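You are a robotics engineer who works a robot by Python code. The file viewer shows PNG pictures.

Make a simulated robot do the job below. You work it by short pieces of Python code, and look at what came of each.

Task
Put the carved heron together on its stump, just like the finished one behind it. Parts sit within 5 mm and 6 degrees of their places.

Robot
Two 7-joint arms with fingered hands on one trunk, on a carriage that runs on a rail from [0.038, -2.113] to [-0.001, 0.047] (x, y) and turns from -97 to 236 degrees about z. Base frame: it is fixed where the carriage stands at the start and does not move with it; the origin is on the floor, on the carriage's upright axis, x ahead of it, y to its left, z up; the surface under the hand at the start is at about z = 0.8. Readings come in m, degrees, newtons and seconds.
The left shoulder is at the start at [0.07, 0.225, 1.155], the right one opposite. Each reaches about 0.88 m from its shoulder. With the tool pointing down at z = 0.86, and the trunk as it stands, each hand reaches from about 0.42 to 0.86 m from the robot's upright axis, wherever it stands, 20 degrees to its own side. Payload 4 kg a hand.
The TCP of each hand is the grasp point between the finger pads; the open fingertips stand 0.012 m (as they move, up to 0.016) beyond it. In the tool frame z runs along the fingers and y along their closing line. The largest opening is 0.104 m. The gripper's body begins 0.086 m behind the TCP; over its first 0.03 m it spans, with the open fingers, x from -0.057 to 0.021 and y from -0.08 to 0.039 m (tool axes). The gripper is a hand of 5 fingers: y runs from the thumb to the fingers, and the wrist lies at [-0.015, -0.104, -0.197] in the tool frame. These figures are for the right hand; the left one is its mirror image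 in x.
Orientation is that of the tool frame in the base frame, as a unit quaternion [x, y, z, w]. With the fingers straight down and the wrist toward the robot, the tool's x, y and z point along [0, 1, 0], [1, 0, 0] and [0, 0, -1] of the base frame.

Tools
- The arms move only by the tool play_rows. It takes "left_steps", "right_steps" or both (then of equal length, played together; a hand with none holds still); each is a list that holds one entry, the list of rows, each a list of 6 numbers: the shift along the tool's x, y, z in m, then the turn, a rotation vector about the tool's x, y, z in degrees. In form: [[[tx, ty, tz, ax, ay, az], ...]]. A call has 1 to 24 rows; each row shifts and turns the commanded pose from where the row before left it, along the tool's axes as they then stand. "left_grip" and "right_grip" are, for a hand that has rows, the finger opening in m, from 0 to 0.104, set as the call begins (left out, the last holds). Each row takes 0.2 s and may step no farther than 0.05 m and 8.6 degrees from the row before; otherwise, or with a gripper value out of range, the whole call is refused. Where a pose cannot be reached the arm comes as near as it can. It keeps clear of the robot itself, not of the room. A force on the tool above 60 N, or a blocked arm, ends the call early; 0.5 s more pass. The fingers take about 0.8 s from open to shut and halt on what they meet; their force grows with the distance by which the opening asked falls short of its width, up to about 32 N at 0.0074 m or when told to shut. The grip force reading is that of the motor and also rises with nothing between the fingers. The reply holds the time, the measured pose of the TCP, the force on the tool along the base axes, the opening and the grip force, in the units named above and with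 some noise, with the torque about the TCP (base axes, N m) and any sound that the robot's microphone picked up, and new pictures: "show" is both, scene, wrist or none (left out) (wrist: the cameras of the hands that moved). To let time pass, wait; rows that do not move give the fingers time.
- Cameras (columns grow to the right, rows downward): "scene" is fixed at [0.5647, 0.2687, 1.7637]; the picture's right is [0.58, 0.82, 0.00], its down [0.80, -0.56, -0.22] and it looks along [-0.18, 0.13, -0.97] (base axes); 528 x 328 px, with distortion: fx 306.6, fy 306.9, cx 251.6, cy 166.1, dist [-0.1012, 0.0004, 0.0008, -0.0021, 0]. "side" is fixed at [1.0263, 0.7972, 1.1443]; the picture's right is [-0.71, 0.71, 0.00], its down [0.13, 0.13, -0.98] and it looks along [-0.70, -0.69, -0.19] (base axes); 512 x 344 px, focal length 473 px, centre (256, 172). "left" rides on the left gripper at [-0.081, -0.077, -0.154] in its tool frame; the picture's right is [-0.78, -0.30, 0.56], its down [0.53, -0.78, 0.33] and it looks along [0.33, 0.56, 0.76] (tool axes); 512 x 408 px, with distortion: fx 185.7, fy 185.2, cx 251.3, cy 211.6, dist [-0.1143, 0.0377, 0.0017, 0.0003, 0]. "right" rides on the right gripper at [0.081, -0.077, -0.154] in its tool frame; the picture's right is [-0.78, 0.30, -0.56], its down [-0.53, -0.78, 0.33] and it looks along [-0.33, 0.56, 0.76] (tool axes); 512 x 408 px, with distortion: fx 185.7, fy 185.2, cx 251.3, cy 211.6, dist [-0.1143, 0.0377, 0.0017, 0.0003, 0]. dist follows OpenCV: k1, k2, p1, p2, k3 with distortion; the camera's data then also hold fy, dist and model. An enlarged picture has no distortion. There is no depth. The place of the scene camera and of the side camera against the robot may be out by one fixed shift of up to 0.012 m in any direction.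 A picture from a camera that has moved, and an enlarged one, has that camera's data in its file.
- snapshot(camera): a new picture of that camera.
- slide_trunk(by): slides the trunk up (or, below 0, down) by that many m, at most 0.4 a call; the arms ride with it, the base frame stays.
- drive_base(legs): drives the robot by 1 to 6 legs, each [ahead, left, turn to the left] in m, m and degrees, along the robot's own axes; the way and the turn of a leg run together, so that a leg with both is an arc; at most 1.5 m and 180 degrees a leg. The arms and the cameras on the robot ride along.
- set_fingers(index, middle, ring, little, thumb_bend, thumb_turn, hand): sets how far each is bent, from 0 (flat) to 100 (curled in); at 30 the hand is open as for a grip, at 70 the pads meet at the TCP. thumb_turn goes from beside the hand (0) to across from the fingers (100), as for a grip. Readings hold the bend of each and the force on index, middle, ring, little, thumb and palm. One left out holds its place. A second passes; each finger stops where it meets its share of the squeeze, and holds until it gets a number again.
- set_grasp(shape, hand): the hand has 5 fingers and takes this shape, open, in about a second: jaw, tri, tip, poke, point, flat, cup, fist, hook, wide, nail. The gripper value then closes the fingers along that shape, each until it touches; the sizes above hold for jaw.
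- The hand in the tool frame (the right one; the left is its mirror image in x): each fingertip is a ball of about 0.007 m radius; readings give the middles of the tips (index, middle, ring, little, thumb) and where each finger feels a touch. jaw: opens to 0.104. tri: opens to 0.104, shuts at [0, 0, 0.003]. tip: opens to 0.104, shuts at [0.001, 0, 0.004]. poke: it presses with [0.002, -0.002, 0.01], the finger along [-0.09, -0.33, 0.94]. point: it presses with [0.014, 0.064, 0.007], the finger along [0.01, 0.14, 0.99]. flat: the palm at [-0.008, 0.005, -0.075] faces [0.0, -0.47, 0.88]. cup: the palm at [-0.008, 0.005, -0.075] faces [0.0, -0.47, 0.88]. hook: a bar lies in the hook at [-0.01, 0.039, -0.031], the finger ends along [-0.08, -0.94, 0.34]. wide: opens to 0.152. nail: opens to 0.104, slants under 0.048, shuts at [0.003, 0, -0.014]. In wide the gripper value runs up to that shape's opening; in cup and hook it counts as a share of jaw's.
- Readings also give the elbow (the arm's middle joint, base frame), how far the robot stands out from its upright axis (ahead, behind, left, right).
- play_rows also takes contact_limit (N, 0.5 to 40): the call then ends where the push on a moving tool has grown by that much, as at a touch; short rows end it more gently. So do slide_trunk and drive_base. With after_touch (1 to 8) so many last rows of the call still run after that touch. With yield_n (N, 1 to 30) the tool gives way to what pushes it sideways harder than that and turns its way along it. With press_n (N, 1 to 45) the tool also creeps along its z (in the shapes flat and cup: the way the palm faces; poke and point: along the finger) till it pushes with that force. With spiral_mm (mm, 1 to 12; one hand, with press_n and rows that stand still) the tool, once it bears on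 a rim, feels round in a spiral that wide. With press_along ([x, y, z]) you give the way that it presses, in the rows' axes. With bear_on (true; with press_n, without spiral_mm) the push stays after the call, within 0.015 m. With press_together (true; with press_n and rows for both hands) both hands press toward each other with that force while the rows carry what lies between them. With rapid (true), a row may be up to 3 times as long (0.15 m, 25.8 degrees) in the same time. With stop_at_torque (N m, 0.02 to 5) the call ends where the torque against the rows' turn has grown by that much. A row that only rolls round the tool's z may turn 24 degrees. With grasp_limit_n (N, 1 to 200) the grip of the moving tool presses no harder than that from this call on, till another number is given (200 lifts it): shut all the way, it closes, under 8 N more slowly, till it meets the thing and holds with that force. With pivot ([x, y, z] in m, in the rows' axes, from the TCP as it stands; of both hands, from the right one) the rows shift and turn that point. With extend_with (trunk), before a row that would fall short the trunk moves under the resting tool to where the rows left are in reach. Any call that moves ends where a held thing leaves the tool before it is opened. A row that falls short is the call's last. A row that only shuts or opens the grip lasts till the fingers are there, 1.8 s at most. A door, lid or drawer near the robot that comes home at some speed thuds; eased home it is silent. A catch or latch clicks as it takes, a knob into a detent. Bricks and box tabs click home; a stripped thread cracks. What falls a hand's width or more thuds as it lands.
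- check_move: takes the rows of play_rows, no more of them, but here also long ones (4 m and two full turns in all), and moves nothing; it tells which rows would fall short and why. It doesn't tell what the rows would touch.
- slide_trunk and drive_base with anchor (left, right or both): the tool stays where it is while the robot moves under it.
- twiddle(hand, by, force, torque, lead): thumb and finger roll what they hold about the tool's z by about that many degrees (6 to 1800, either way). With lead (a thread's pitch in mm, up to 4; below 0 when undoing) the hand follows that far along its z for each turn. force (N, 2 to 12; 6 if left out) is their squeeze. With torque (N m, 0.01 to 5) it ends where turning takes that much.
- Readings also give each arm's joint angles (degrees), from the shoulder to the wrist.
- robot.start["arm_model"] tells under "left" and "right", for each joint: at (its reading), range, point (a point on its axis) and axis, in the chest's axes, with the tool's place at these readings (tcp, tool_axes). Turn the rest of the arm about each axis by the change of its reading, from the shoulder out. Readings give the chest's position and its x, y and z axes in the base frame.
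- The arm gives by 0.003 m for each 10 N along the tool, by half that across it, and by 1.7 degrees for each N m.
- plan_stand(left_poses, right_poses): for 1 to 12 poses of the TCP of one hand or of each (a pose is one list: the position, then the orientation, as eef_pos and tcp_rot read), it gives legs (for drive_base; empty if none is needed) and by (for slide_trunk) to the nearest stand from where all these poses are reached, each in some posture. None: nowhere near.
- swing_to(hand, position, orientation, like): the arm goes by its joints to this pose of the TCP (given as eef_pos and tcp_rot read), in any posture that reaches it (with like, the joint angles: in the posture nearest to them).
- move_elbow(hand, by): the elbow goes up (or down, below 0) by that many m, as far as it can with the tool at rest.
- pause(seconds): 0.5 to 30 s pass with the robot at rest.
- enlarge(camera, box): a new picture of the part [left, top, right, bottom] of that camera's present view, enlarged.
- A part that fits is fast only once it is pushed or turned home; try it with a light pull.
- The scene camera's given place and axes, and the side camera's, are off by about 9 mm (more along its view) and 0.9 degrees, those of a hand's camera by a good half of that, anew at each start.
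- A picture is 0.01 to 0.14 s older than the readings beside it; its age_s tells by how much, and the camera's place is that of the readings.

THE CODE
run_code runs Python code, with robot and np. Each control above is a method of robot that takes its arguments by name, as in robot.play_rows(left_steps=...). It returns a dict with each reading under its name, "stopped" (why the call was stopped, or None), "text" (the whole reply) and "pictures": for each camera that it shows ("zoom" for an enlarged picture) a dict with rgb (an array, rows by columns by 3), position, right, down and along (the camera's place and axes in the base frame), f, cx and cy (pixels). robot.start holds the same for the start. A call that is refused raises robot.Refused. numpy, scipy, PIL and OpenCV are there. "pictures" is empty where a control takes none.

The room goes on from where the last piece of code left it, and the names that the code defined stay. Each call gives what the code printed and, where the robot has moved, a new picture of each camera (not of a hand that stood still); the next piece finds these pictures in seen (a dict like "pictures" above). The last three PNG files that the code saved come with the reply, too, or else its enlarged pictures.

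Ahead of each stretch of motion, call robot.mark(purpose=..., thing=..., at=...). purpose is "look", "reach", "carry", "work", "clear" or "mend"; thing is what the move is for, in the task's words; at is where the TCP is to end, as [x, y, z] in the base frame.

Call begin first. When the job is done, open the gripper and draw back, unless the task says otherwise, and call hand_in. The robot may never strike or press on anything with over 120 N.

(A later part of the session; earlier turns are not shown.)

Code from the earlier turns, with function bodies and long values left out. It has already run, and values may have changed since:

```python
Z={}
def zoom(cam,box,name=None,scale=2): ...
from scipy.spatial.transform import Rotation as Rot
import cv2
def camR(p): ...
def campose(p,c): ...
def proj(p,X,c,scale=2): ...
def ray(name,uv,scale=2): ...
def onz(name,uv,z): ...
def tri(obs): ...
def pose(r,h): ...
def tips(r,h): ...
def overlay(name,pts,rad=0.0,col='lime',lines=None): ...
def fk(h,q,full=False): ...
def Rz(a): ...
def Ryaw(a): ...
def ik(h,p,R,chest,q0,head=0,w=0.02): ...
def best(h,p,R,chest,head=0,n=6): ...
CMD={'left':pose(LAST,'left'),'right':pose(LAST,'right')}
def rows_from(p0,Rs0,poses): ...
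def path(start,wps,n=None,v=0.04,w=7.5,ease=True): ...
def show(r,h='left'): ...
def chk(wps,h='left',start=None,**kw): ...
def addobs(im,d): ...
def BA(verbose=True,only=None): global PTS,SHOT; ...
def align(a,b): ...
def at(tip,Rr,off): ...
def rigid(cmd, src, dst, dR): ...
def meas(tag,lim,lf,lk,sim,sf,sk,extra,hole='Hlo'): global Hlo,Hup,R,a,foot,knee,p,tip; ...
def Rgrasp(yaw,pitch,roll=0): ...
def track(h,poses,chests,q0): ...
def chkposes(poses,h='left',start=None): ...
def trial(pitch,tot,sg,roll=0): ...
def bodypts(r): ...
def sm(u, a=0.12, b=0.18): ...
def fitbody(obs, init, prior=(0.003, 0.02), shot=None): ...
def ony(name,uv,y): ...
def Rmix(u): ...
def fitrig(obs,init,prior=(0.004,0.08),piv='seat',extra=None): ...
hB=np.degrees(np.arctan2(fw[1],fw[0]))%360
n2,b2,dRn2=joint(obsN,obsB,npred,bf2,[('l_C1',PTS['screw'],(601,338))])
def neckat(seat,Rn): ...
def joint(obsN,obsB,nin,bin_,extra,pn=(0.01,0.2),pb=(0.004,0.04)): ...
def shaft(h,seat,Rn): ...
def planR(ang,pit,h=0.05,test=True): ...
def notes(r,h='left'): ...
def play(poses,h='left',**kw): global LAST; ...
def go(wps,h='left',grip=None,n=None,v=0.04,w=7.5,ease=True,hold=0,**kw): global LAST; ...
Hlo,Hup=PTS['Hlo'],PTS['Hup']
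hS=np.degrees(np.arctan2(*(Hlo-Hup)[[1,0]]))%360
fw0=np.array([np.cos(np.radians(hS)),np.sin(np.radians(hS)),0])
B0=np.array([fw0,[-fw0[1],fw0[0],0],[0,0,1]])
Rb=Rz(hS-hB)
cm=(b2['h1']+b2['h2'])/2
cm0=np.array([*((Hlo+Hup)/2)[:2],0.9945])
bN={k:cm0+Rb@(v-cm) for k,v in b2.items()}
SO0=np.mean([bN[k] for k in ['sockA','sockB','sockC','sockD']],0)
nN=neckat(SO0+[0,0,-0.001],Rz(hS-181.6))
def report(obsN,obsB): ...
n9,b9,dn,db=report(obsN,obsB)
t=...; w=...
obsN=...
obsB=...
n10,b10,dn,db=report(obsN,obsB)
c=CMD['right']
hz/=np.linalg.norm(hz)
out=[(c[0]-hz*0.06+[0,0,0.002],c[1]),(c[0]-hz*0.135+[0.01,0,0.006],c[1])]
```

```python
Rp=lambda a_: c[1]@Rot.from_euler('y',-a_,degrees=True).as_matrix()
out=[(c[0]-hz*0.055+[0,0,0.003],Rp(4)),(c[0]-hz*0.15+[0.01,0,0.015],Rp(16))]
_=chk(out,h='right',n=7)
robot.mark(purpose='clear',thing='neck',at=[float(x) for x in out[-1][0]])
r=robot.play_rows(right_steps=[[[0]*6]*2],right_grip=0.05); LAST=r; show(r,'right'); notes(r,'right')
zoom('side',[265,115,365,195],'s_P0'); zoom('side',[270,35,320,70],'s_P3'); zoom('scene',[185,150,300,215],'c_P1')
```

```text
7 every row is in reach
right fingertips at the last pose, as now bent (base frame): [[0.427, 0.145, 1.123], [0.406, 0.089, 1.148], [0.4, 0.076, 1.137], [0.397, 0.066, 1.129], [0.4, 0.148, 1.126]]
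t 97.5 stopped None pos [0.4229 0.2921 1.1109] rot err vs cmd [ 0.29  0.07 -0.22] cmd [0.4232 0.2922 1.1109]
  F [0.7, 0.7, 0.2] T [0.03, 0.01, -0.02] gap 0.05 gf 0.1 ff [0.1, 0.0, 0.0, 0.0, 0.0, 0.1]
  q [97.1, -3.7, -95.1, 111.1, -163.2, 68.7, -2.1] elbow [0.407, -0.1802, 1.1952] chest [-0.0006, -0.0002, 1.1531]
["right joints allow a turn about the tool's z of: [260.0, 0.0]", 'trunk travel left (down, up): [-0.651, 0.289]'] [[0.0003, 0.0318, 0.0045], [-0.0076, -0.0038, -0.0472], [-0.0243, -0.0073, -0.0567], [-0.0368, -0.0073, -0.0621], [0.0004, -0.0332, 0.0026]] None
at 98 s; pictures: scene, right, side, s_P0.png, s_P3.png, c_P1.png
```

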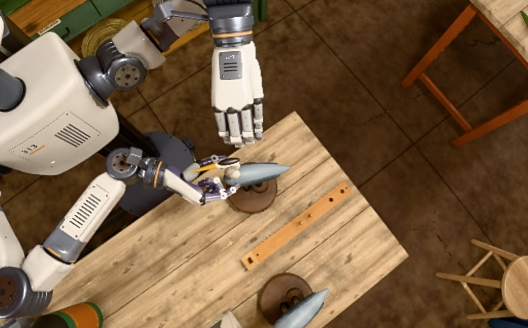

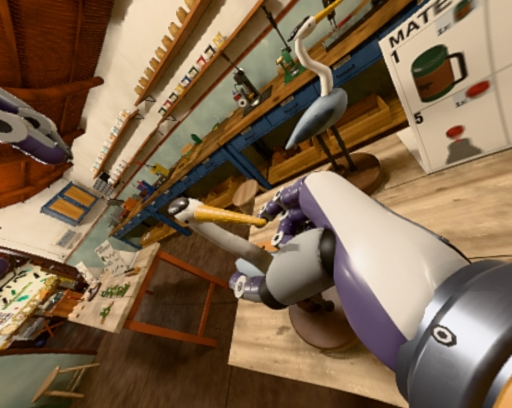

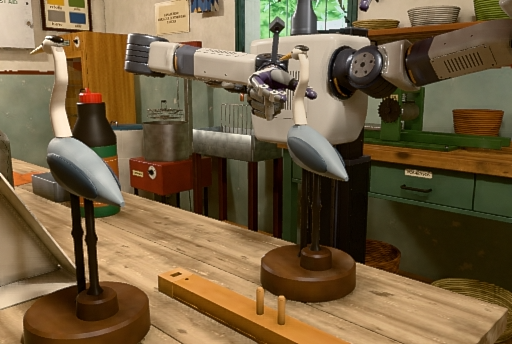

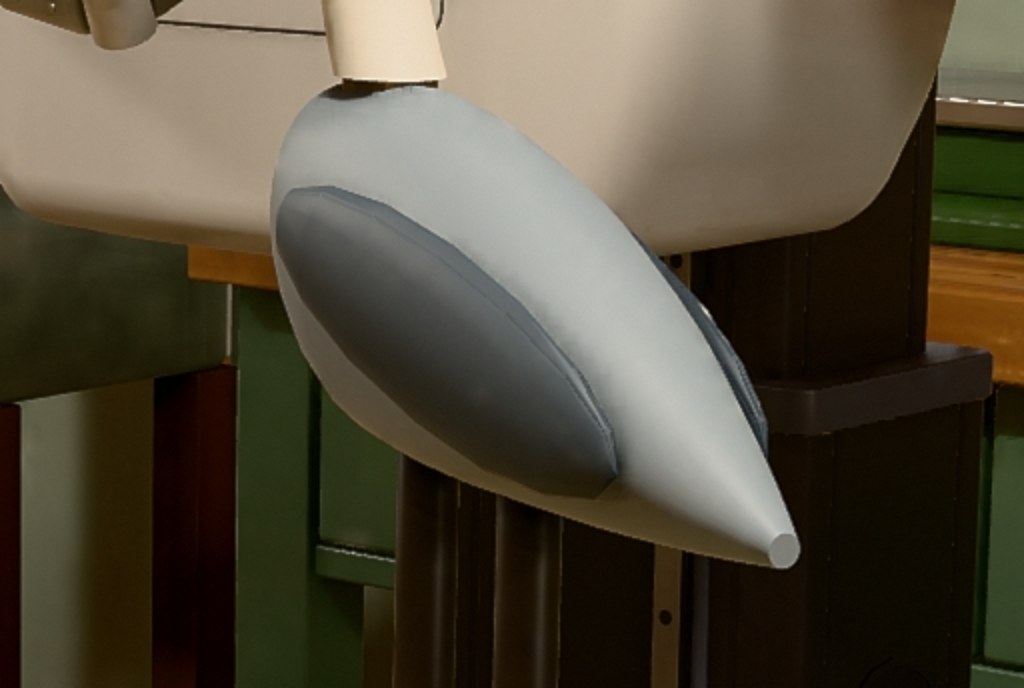

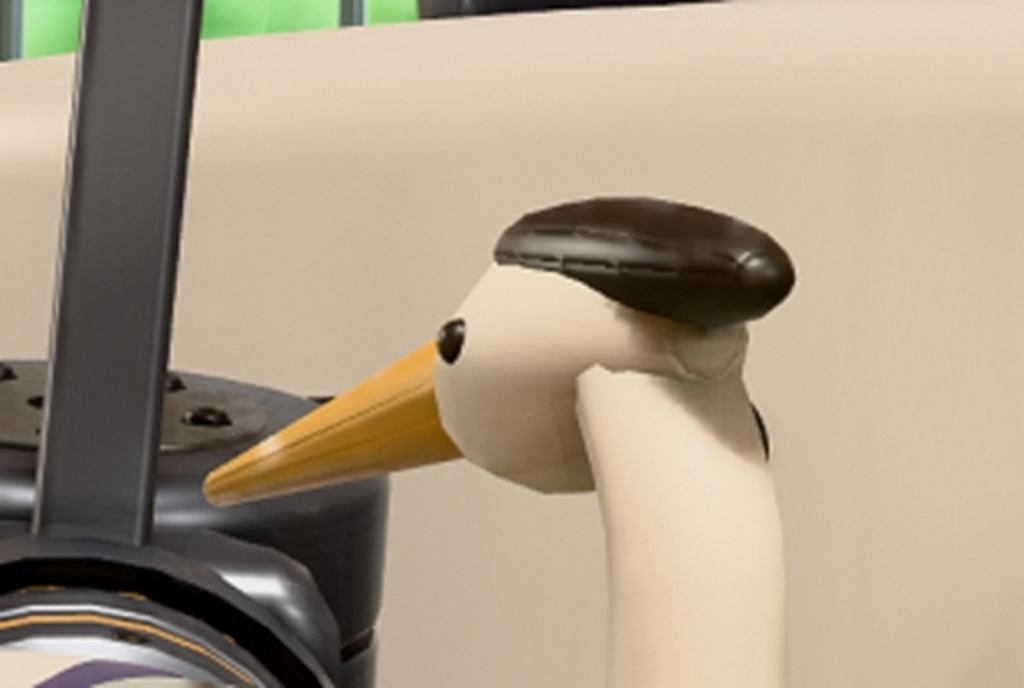

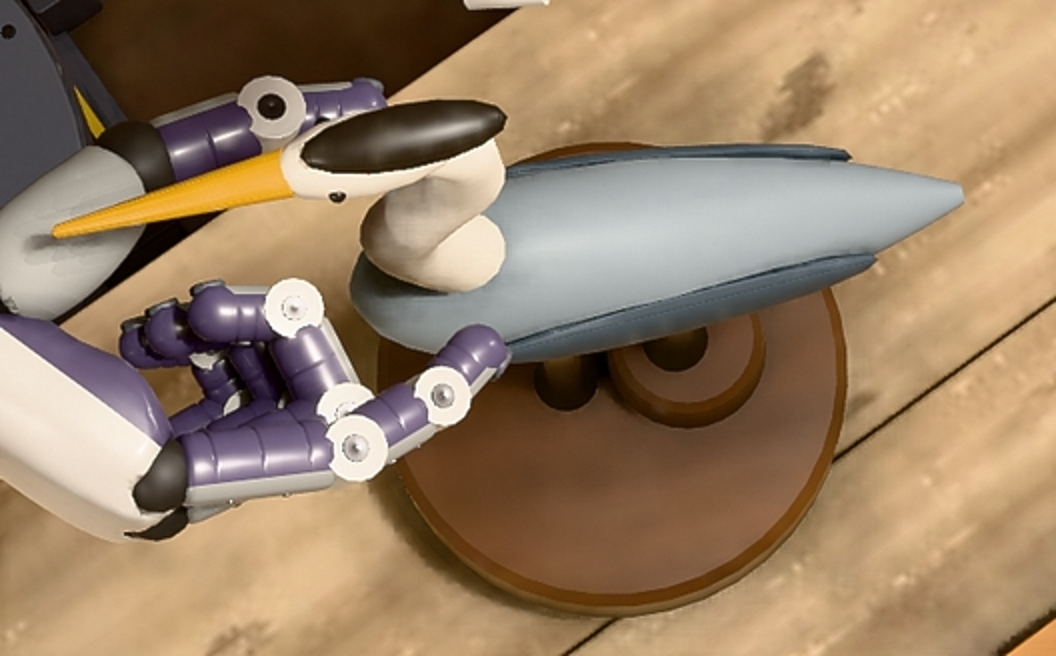

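```python
obsN={('c_P1','beak'):(53,233),('c_P1','capR'):(506,118),('c_P1','capF'):(300,156),('s_P3','beak'):(211,488),('s_P3','capR'):(764,268),('s_P0','base'):(393,78)}
obsB={('s_P0','tail'):(784,551),('c_P1','tail'):(960,194),('c_P1','wNR'):(877,259),('c_P1','wFR'):(852,158),('s_P0','sockA'):(339,92)}
n11,b11,dn,db=report(obsN,obsB)
cl_=CMD['left']
pr=path(CMD['right'],out,n=8); pl=path(cl_,[(cl_[0]+[-0.005,0.11,0.01],cl_[1])],n=8)
rr_,rl_=rows_from(*CMD['right'],pr),rows_from(*cl_,pl)
t=robot.check_move(left_steps=[rl_],right_steps=[rr_])['text']; print(t)
if 'short' not in t:
    r=robot.play_rows(left_steps=[rl_],right_steps=[rr_]); LAST=r; CMD['right']=pr[-1]; CMD['left']=pl[-1]
    show(r,'right'); show(r,'left')
    zoom('side',[265,115,365,195],'s_Q0'); zoom('side',[270,35,320,70],'s_Q3'); zoom('scene',[185,150,300,215],'c_Q1')
```

```text
neck [-3.295   1.4842 -1.5447] [-1.2365  0.4944 -0.4872] body [-2.6019  0.6751 -0.8494] [ 0.585   0.8572 -1.6815] shot [0. 0. 0.] [0. 0. 0.] 
res [ 0.2 -0.3 -2.  -0.2  1.1  1.8  0.5 -0.2  0.4 -0.3 -0.1  0.2 -0.  -0.1  0.3 -0.3 -0.2  0.2  0.1 -0.  -0.1 -0.4 -0.4 -0.3]
body centre off mm (fwd,left,up) [ 0.3 -1.7 -0.7] socket [ 0.3 -2.7 -0.8] tail [ 0.1  0.3 -0.3] roll,pitch,yaw [-1.   0.2 -1.7]
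neck seat [-0.2 -3.6 -1.5] head [-3.2 -3.8 -0.9] beak [-2.8 -4.3  0.4] roll,pitch,yaw [-0.  -1.3 -0.5]
every row is in reach
left fingertips at the last pose, as now bent (base frame): [[0.409, 0.432, 1.278], [0.418, 0.446, 1.28], [0.428, 0.459, 1.287], [0.433, 0.47, 1.3], [0.35, 0.485, 1.264]]
right fingertips at the last pose, as now bent (base frame): [[0.446, 0.142, 1.121], [0.405, 0.099, 1.143], [0.399, 0.084, 1.133], [0.395, 0.073, 1.126], [0.382, 0.15, 1.127]]
t 99.7 stopped None pos [0.4126 0.142  1.126 ] rot err vs cmd [ 0.17 -0.25  0.26] cmd [0.4139 0.1434 1.1259]
  F [0.7, 0.4, -0.5] T [-0.01, 0.01, 0.02] gap 0.05 gf 0.1 ff [0.0, 0.0, 0.0, 0.0, 0.0, 0.0]
  q [109.5, 20.4, -92.5, 131.6, -138.2, 66.0, -17.9] elbow [0.3781, -0.3271, 1.2626] chest [-0.0006, -0.0001, 1.1533]
t 99.7 stopped None pos [0.3787 0.4607 1.2749] rot err vs cmd [-0.15 -0.04 -0.17] cmd [0.3811 0.4601 1.2767]
  F [0.2, -0.8, -0.4] T [0.01, 0.04, 0.0] gap 0.064 gf 0.1 ff [0.0, 0.0, 0.1, 0.0, 0.0, 0.0]
  q [23.2, 92.9, 31.6, 96.8, 115.6, -95.3, -19.0] elbow [0.0775, 0.5638, 1.1877] chest [-0.0006, -0.0001, 1.1533]
at 100 s; pictures: scene, right, left, side, s_Q0.png, s_Q3.png, c_Q1.png
```

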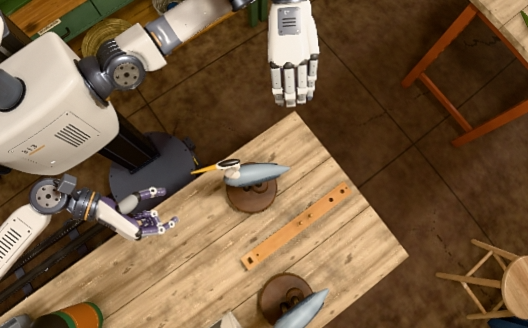

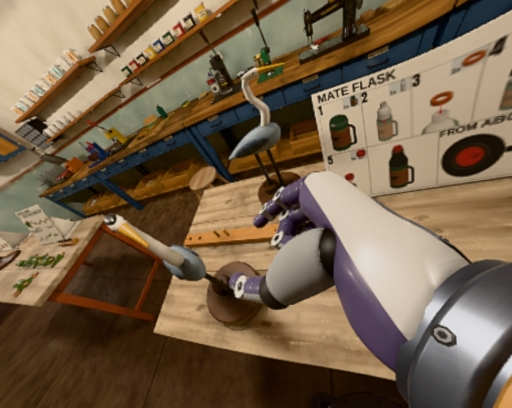

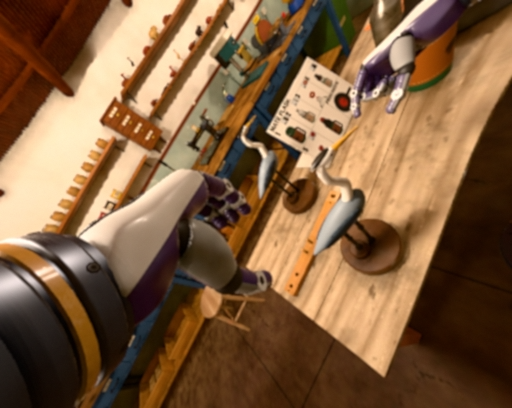

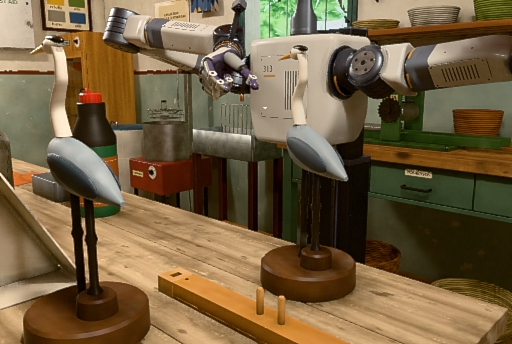

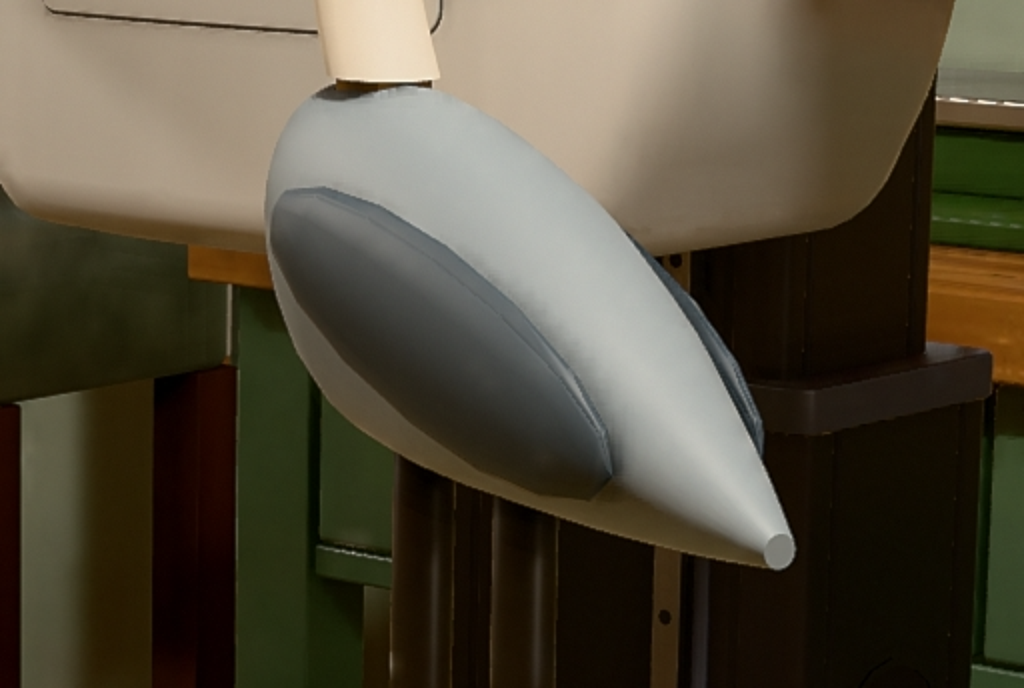

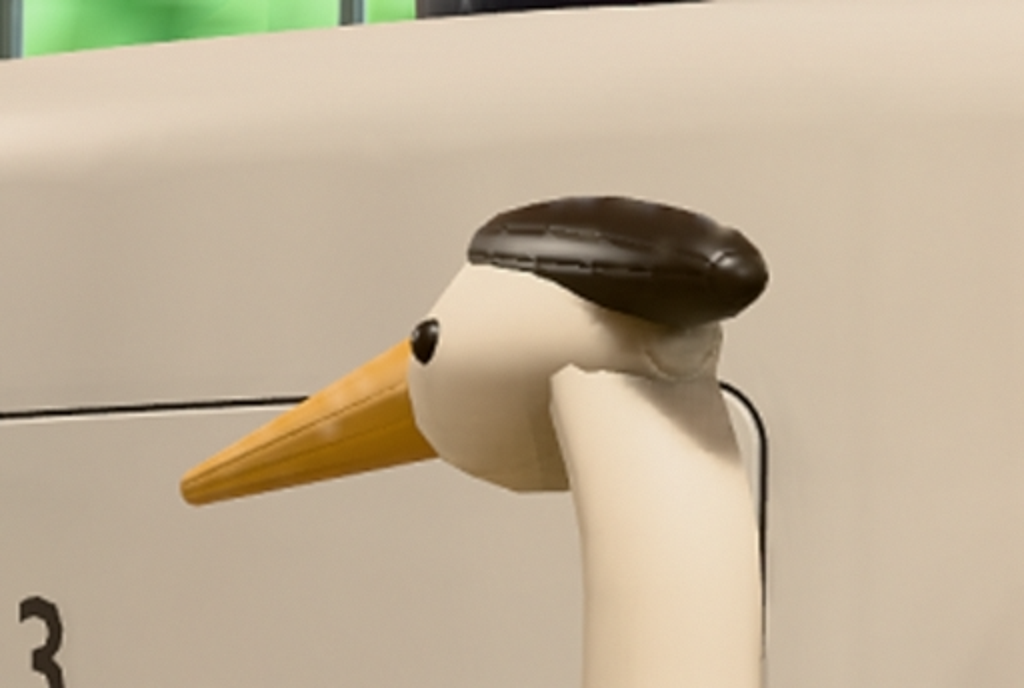

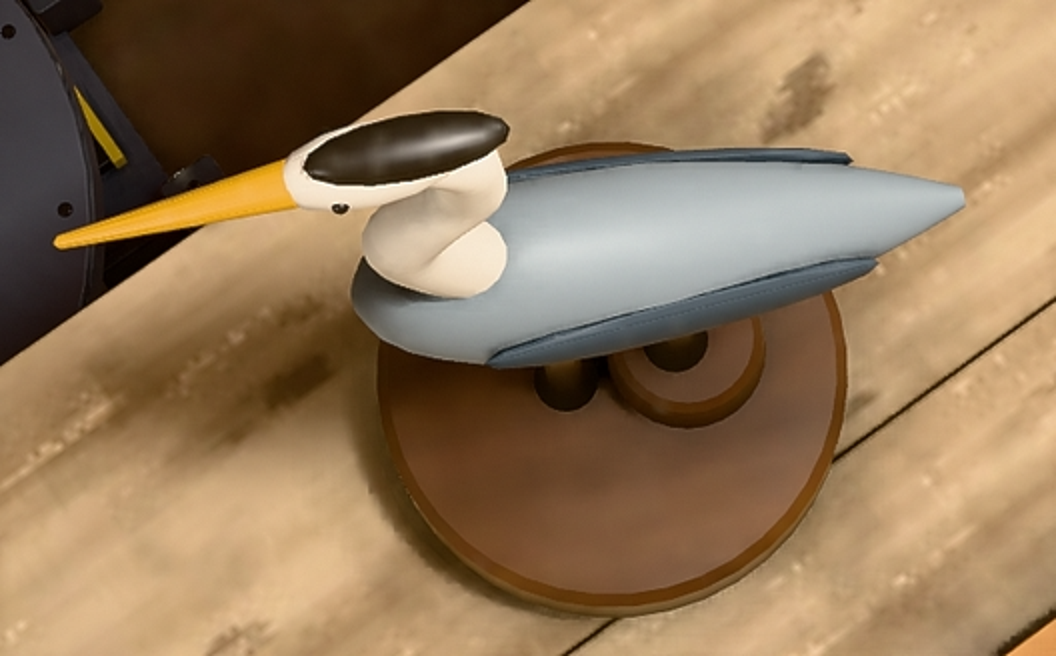

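```python
r=robot.pause(seconds=2); LAST=r
zoom('side',[265,115,365,195],'s_R0'); zoom('side',[270,35,320,70],'s_R3'); zoom('scene',[185,150,300,215],'c_R1')
for a_,b_ in [('s_R3','s_Q3'),('s_R0','s_Q0'),('c_R1','c_Q1')]:
    g=lambda n:cv2.cvtColor(Z[n]['rgb'],cv2.COLOR_RGB2GRAY).astype(np.float32)
    box={'s_R3':(85,90,390,260),'s_R0':(130,30,400,290),'c_R1':(20,50,260,150)}[a_]
    tpl=g(b_)[box[1]:box[3],box[0]:box[2]]; m=cv2.matchTemplate(g(a_),tpl,cv2.TM_CCOEFF_NORMED); y,x=np.unravel_index(m.argmax(),m.shape); print(a_,'shift px',x-box[0],y-box[1],round(float(m.max()),3))
obsN={('c_Q1','beak'):(55,243),('c_Q1','capR'):(509,129),('c_Q1','capF'):(303,167),('s_Q3','beak'):(188,488),('s_Q3','capR'):(737,267),('s_Q0','base'):(386,78)}
obsB={('s_Q0','tail'):(779,552),('c_Q1','tail'):(962,197),('c_Q1','wNF'):(486,362),('c_Q1','wNR'):(878,262),('c_Q1','wFR'):(853,161),('s_Q0','sockA'):(333,92)}
_=report(obsN,obsB)
zoom('side',[0,20,420,344],'s_all'); zoom('left',[285,115,415,280],'l_all'); zoom('side',[280,165,355,265],'s_feet')
```

```text
s_R3 shift px 0 0 0.997
s_R0 shift px 0 0 1.0
c_R1 shift px 0 0 1.0
neck [-1.7953  1.0225 -1.519 ] [-1.0574  0.8989 -0.5363] body [-1.1836  0.3574 -0.8401] [ 0.0594 -0.4173 -0.8543] shot [0. 0. 0.] [0. 0. 0.] 
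res [ 0.4 -0.3 -2.1 -0.3  0.9  1.8  0.5 -0.3  0.3 -0.3 -0.1  0.4  0.4 -0.1  0.  -0.3 -0.6 -0.3  0.5  0.3  0.   0.5 -0.2 -0.6 -0.5 -0.4]
body centre off mm (fwd,left,up) [ 0.  -0.1 -0.6] socket [ 0.1 -1.2 -0.8] tail [-0.1  1.3 -0.3] roll,pitch,yaw [ 0.4  0.2 -0.9]
neck seat [-0.3 -2.  -1.5] head [-3.2 -1.3 -0.9] beak [-2.9 -1.9  0.4] roll,pitch,yaw [-0.5 -1.3 -0.5]
at 102 s; pictures: scene, side, s_all.png, l_all.png, s_feet.png
```

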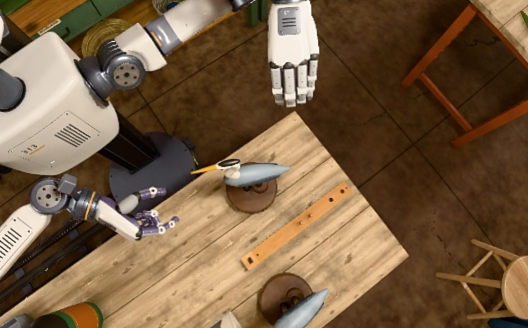

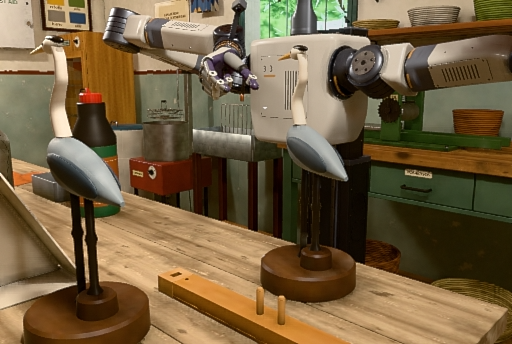

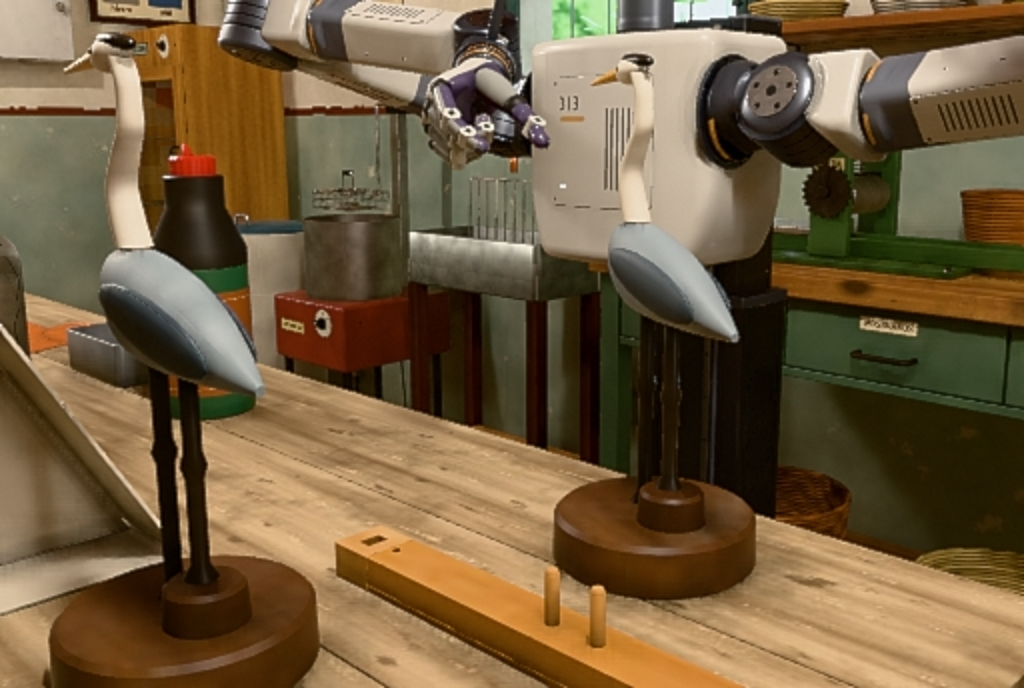

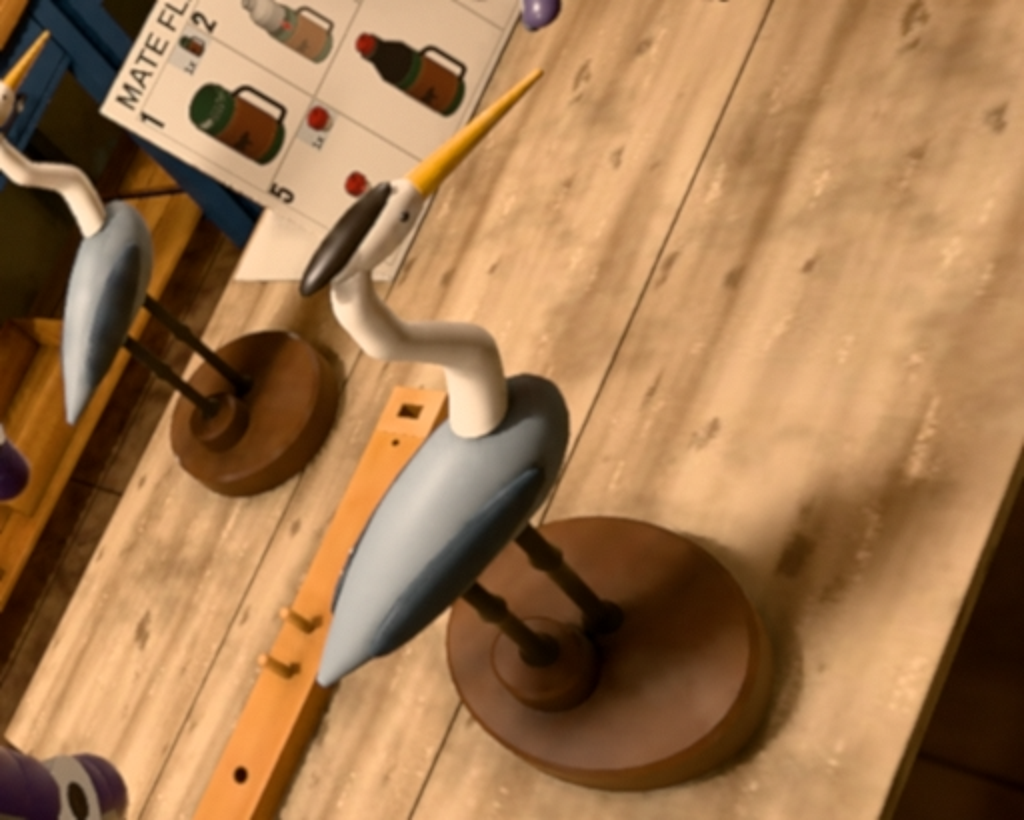

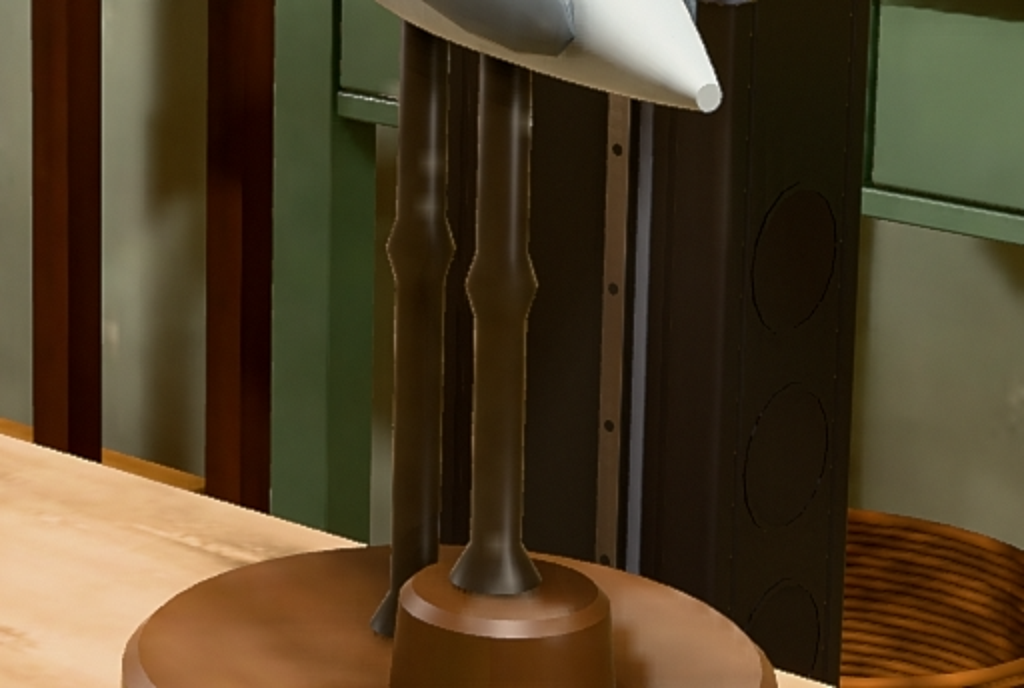

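Request:
hand_in()

```text
Handed in.
```

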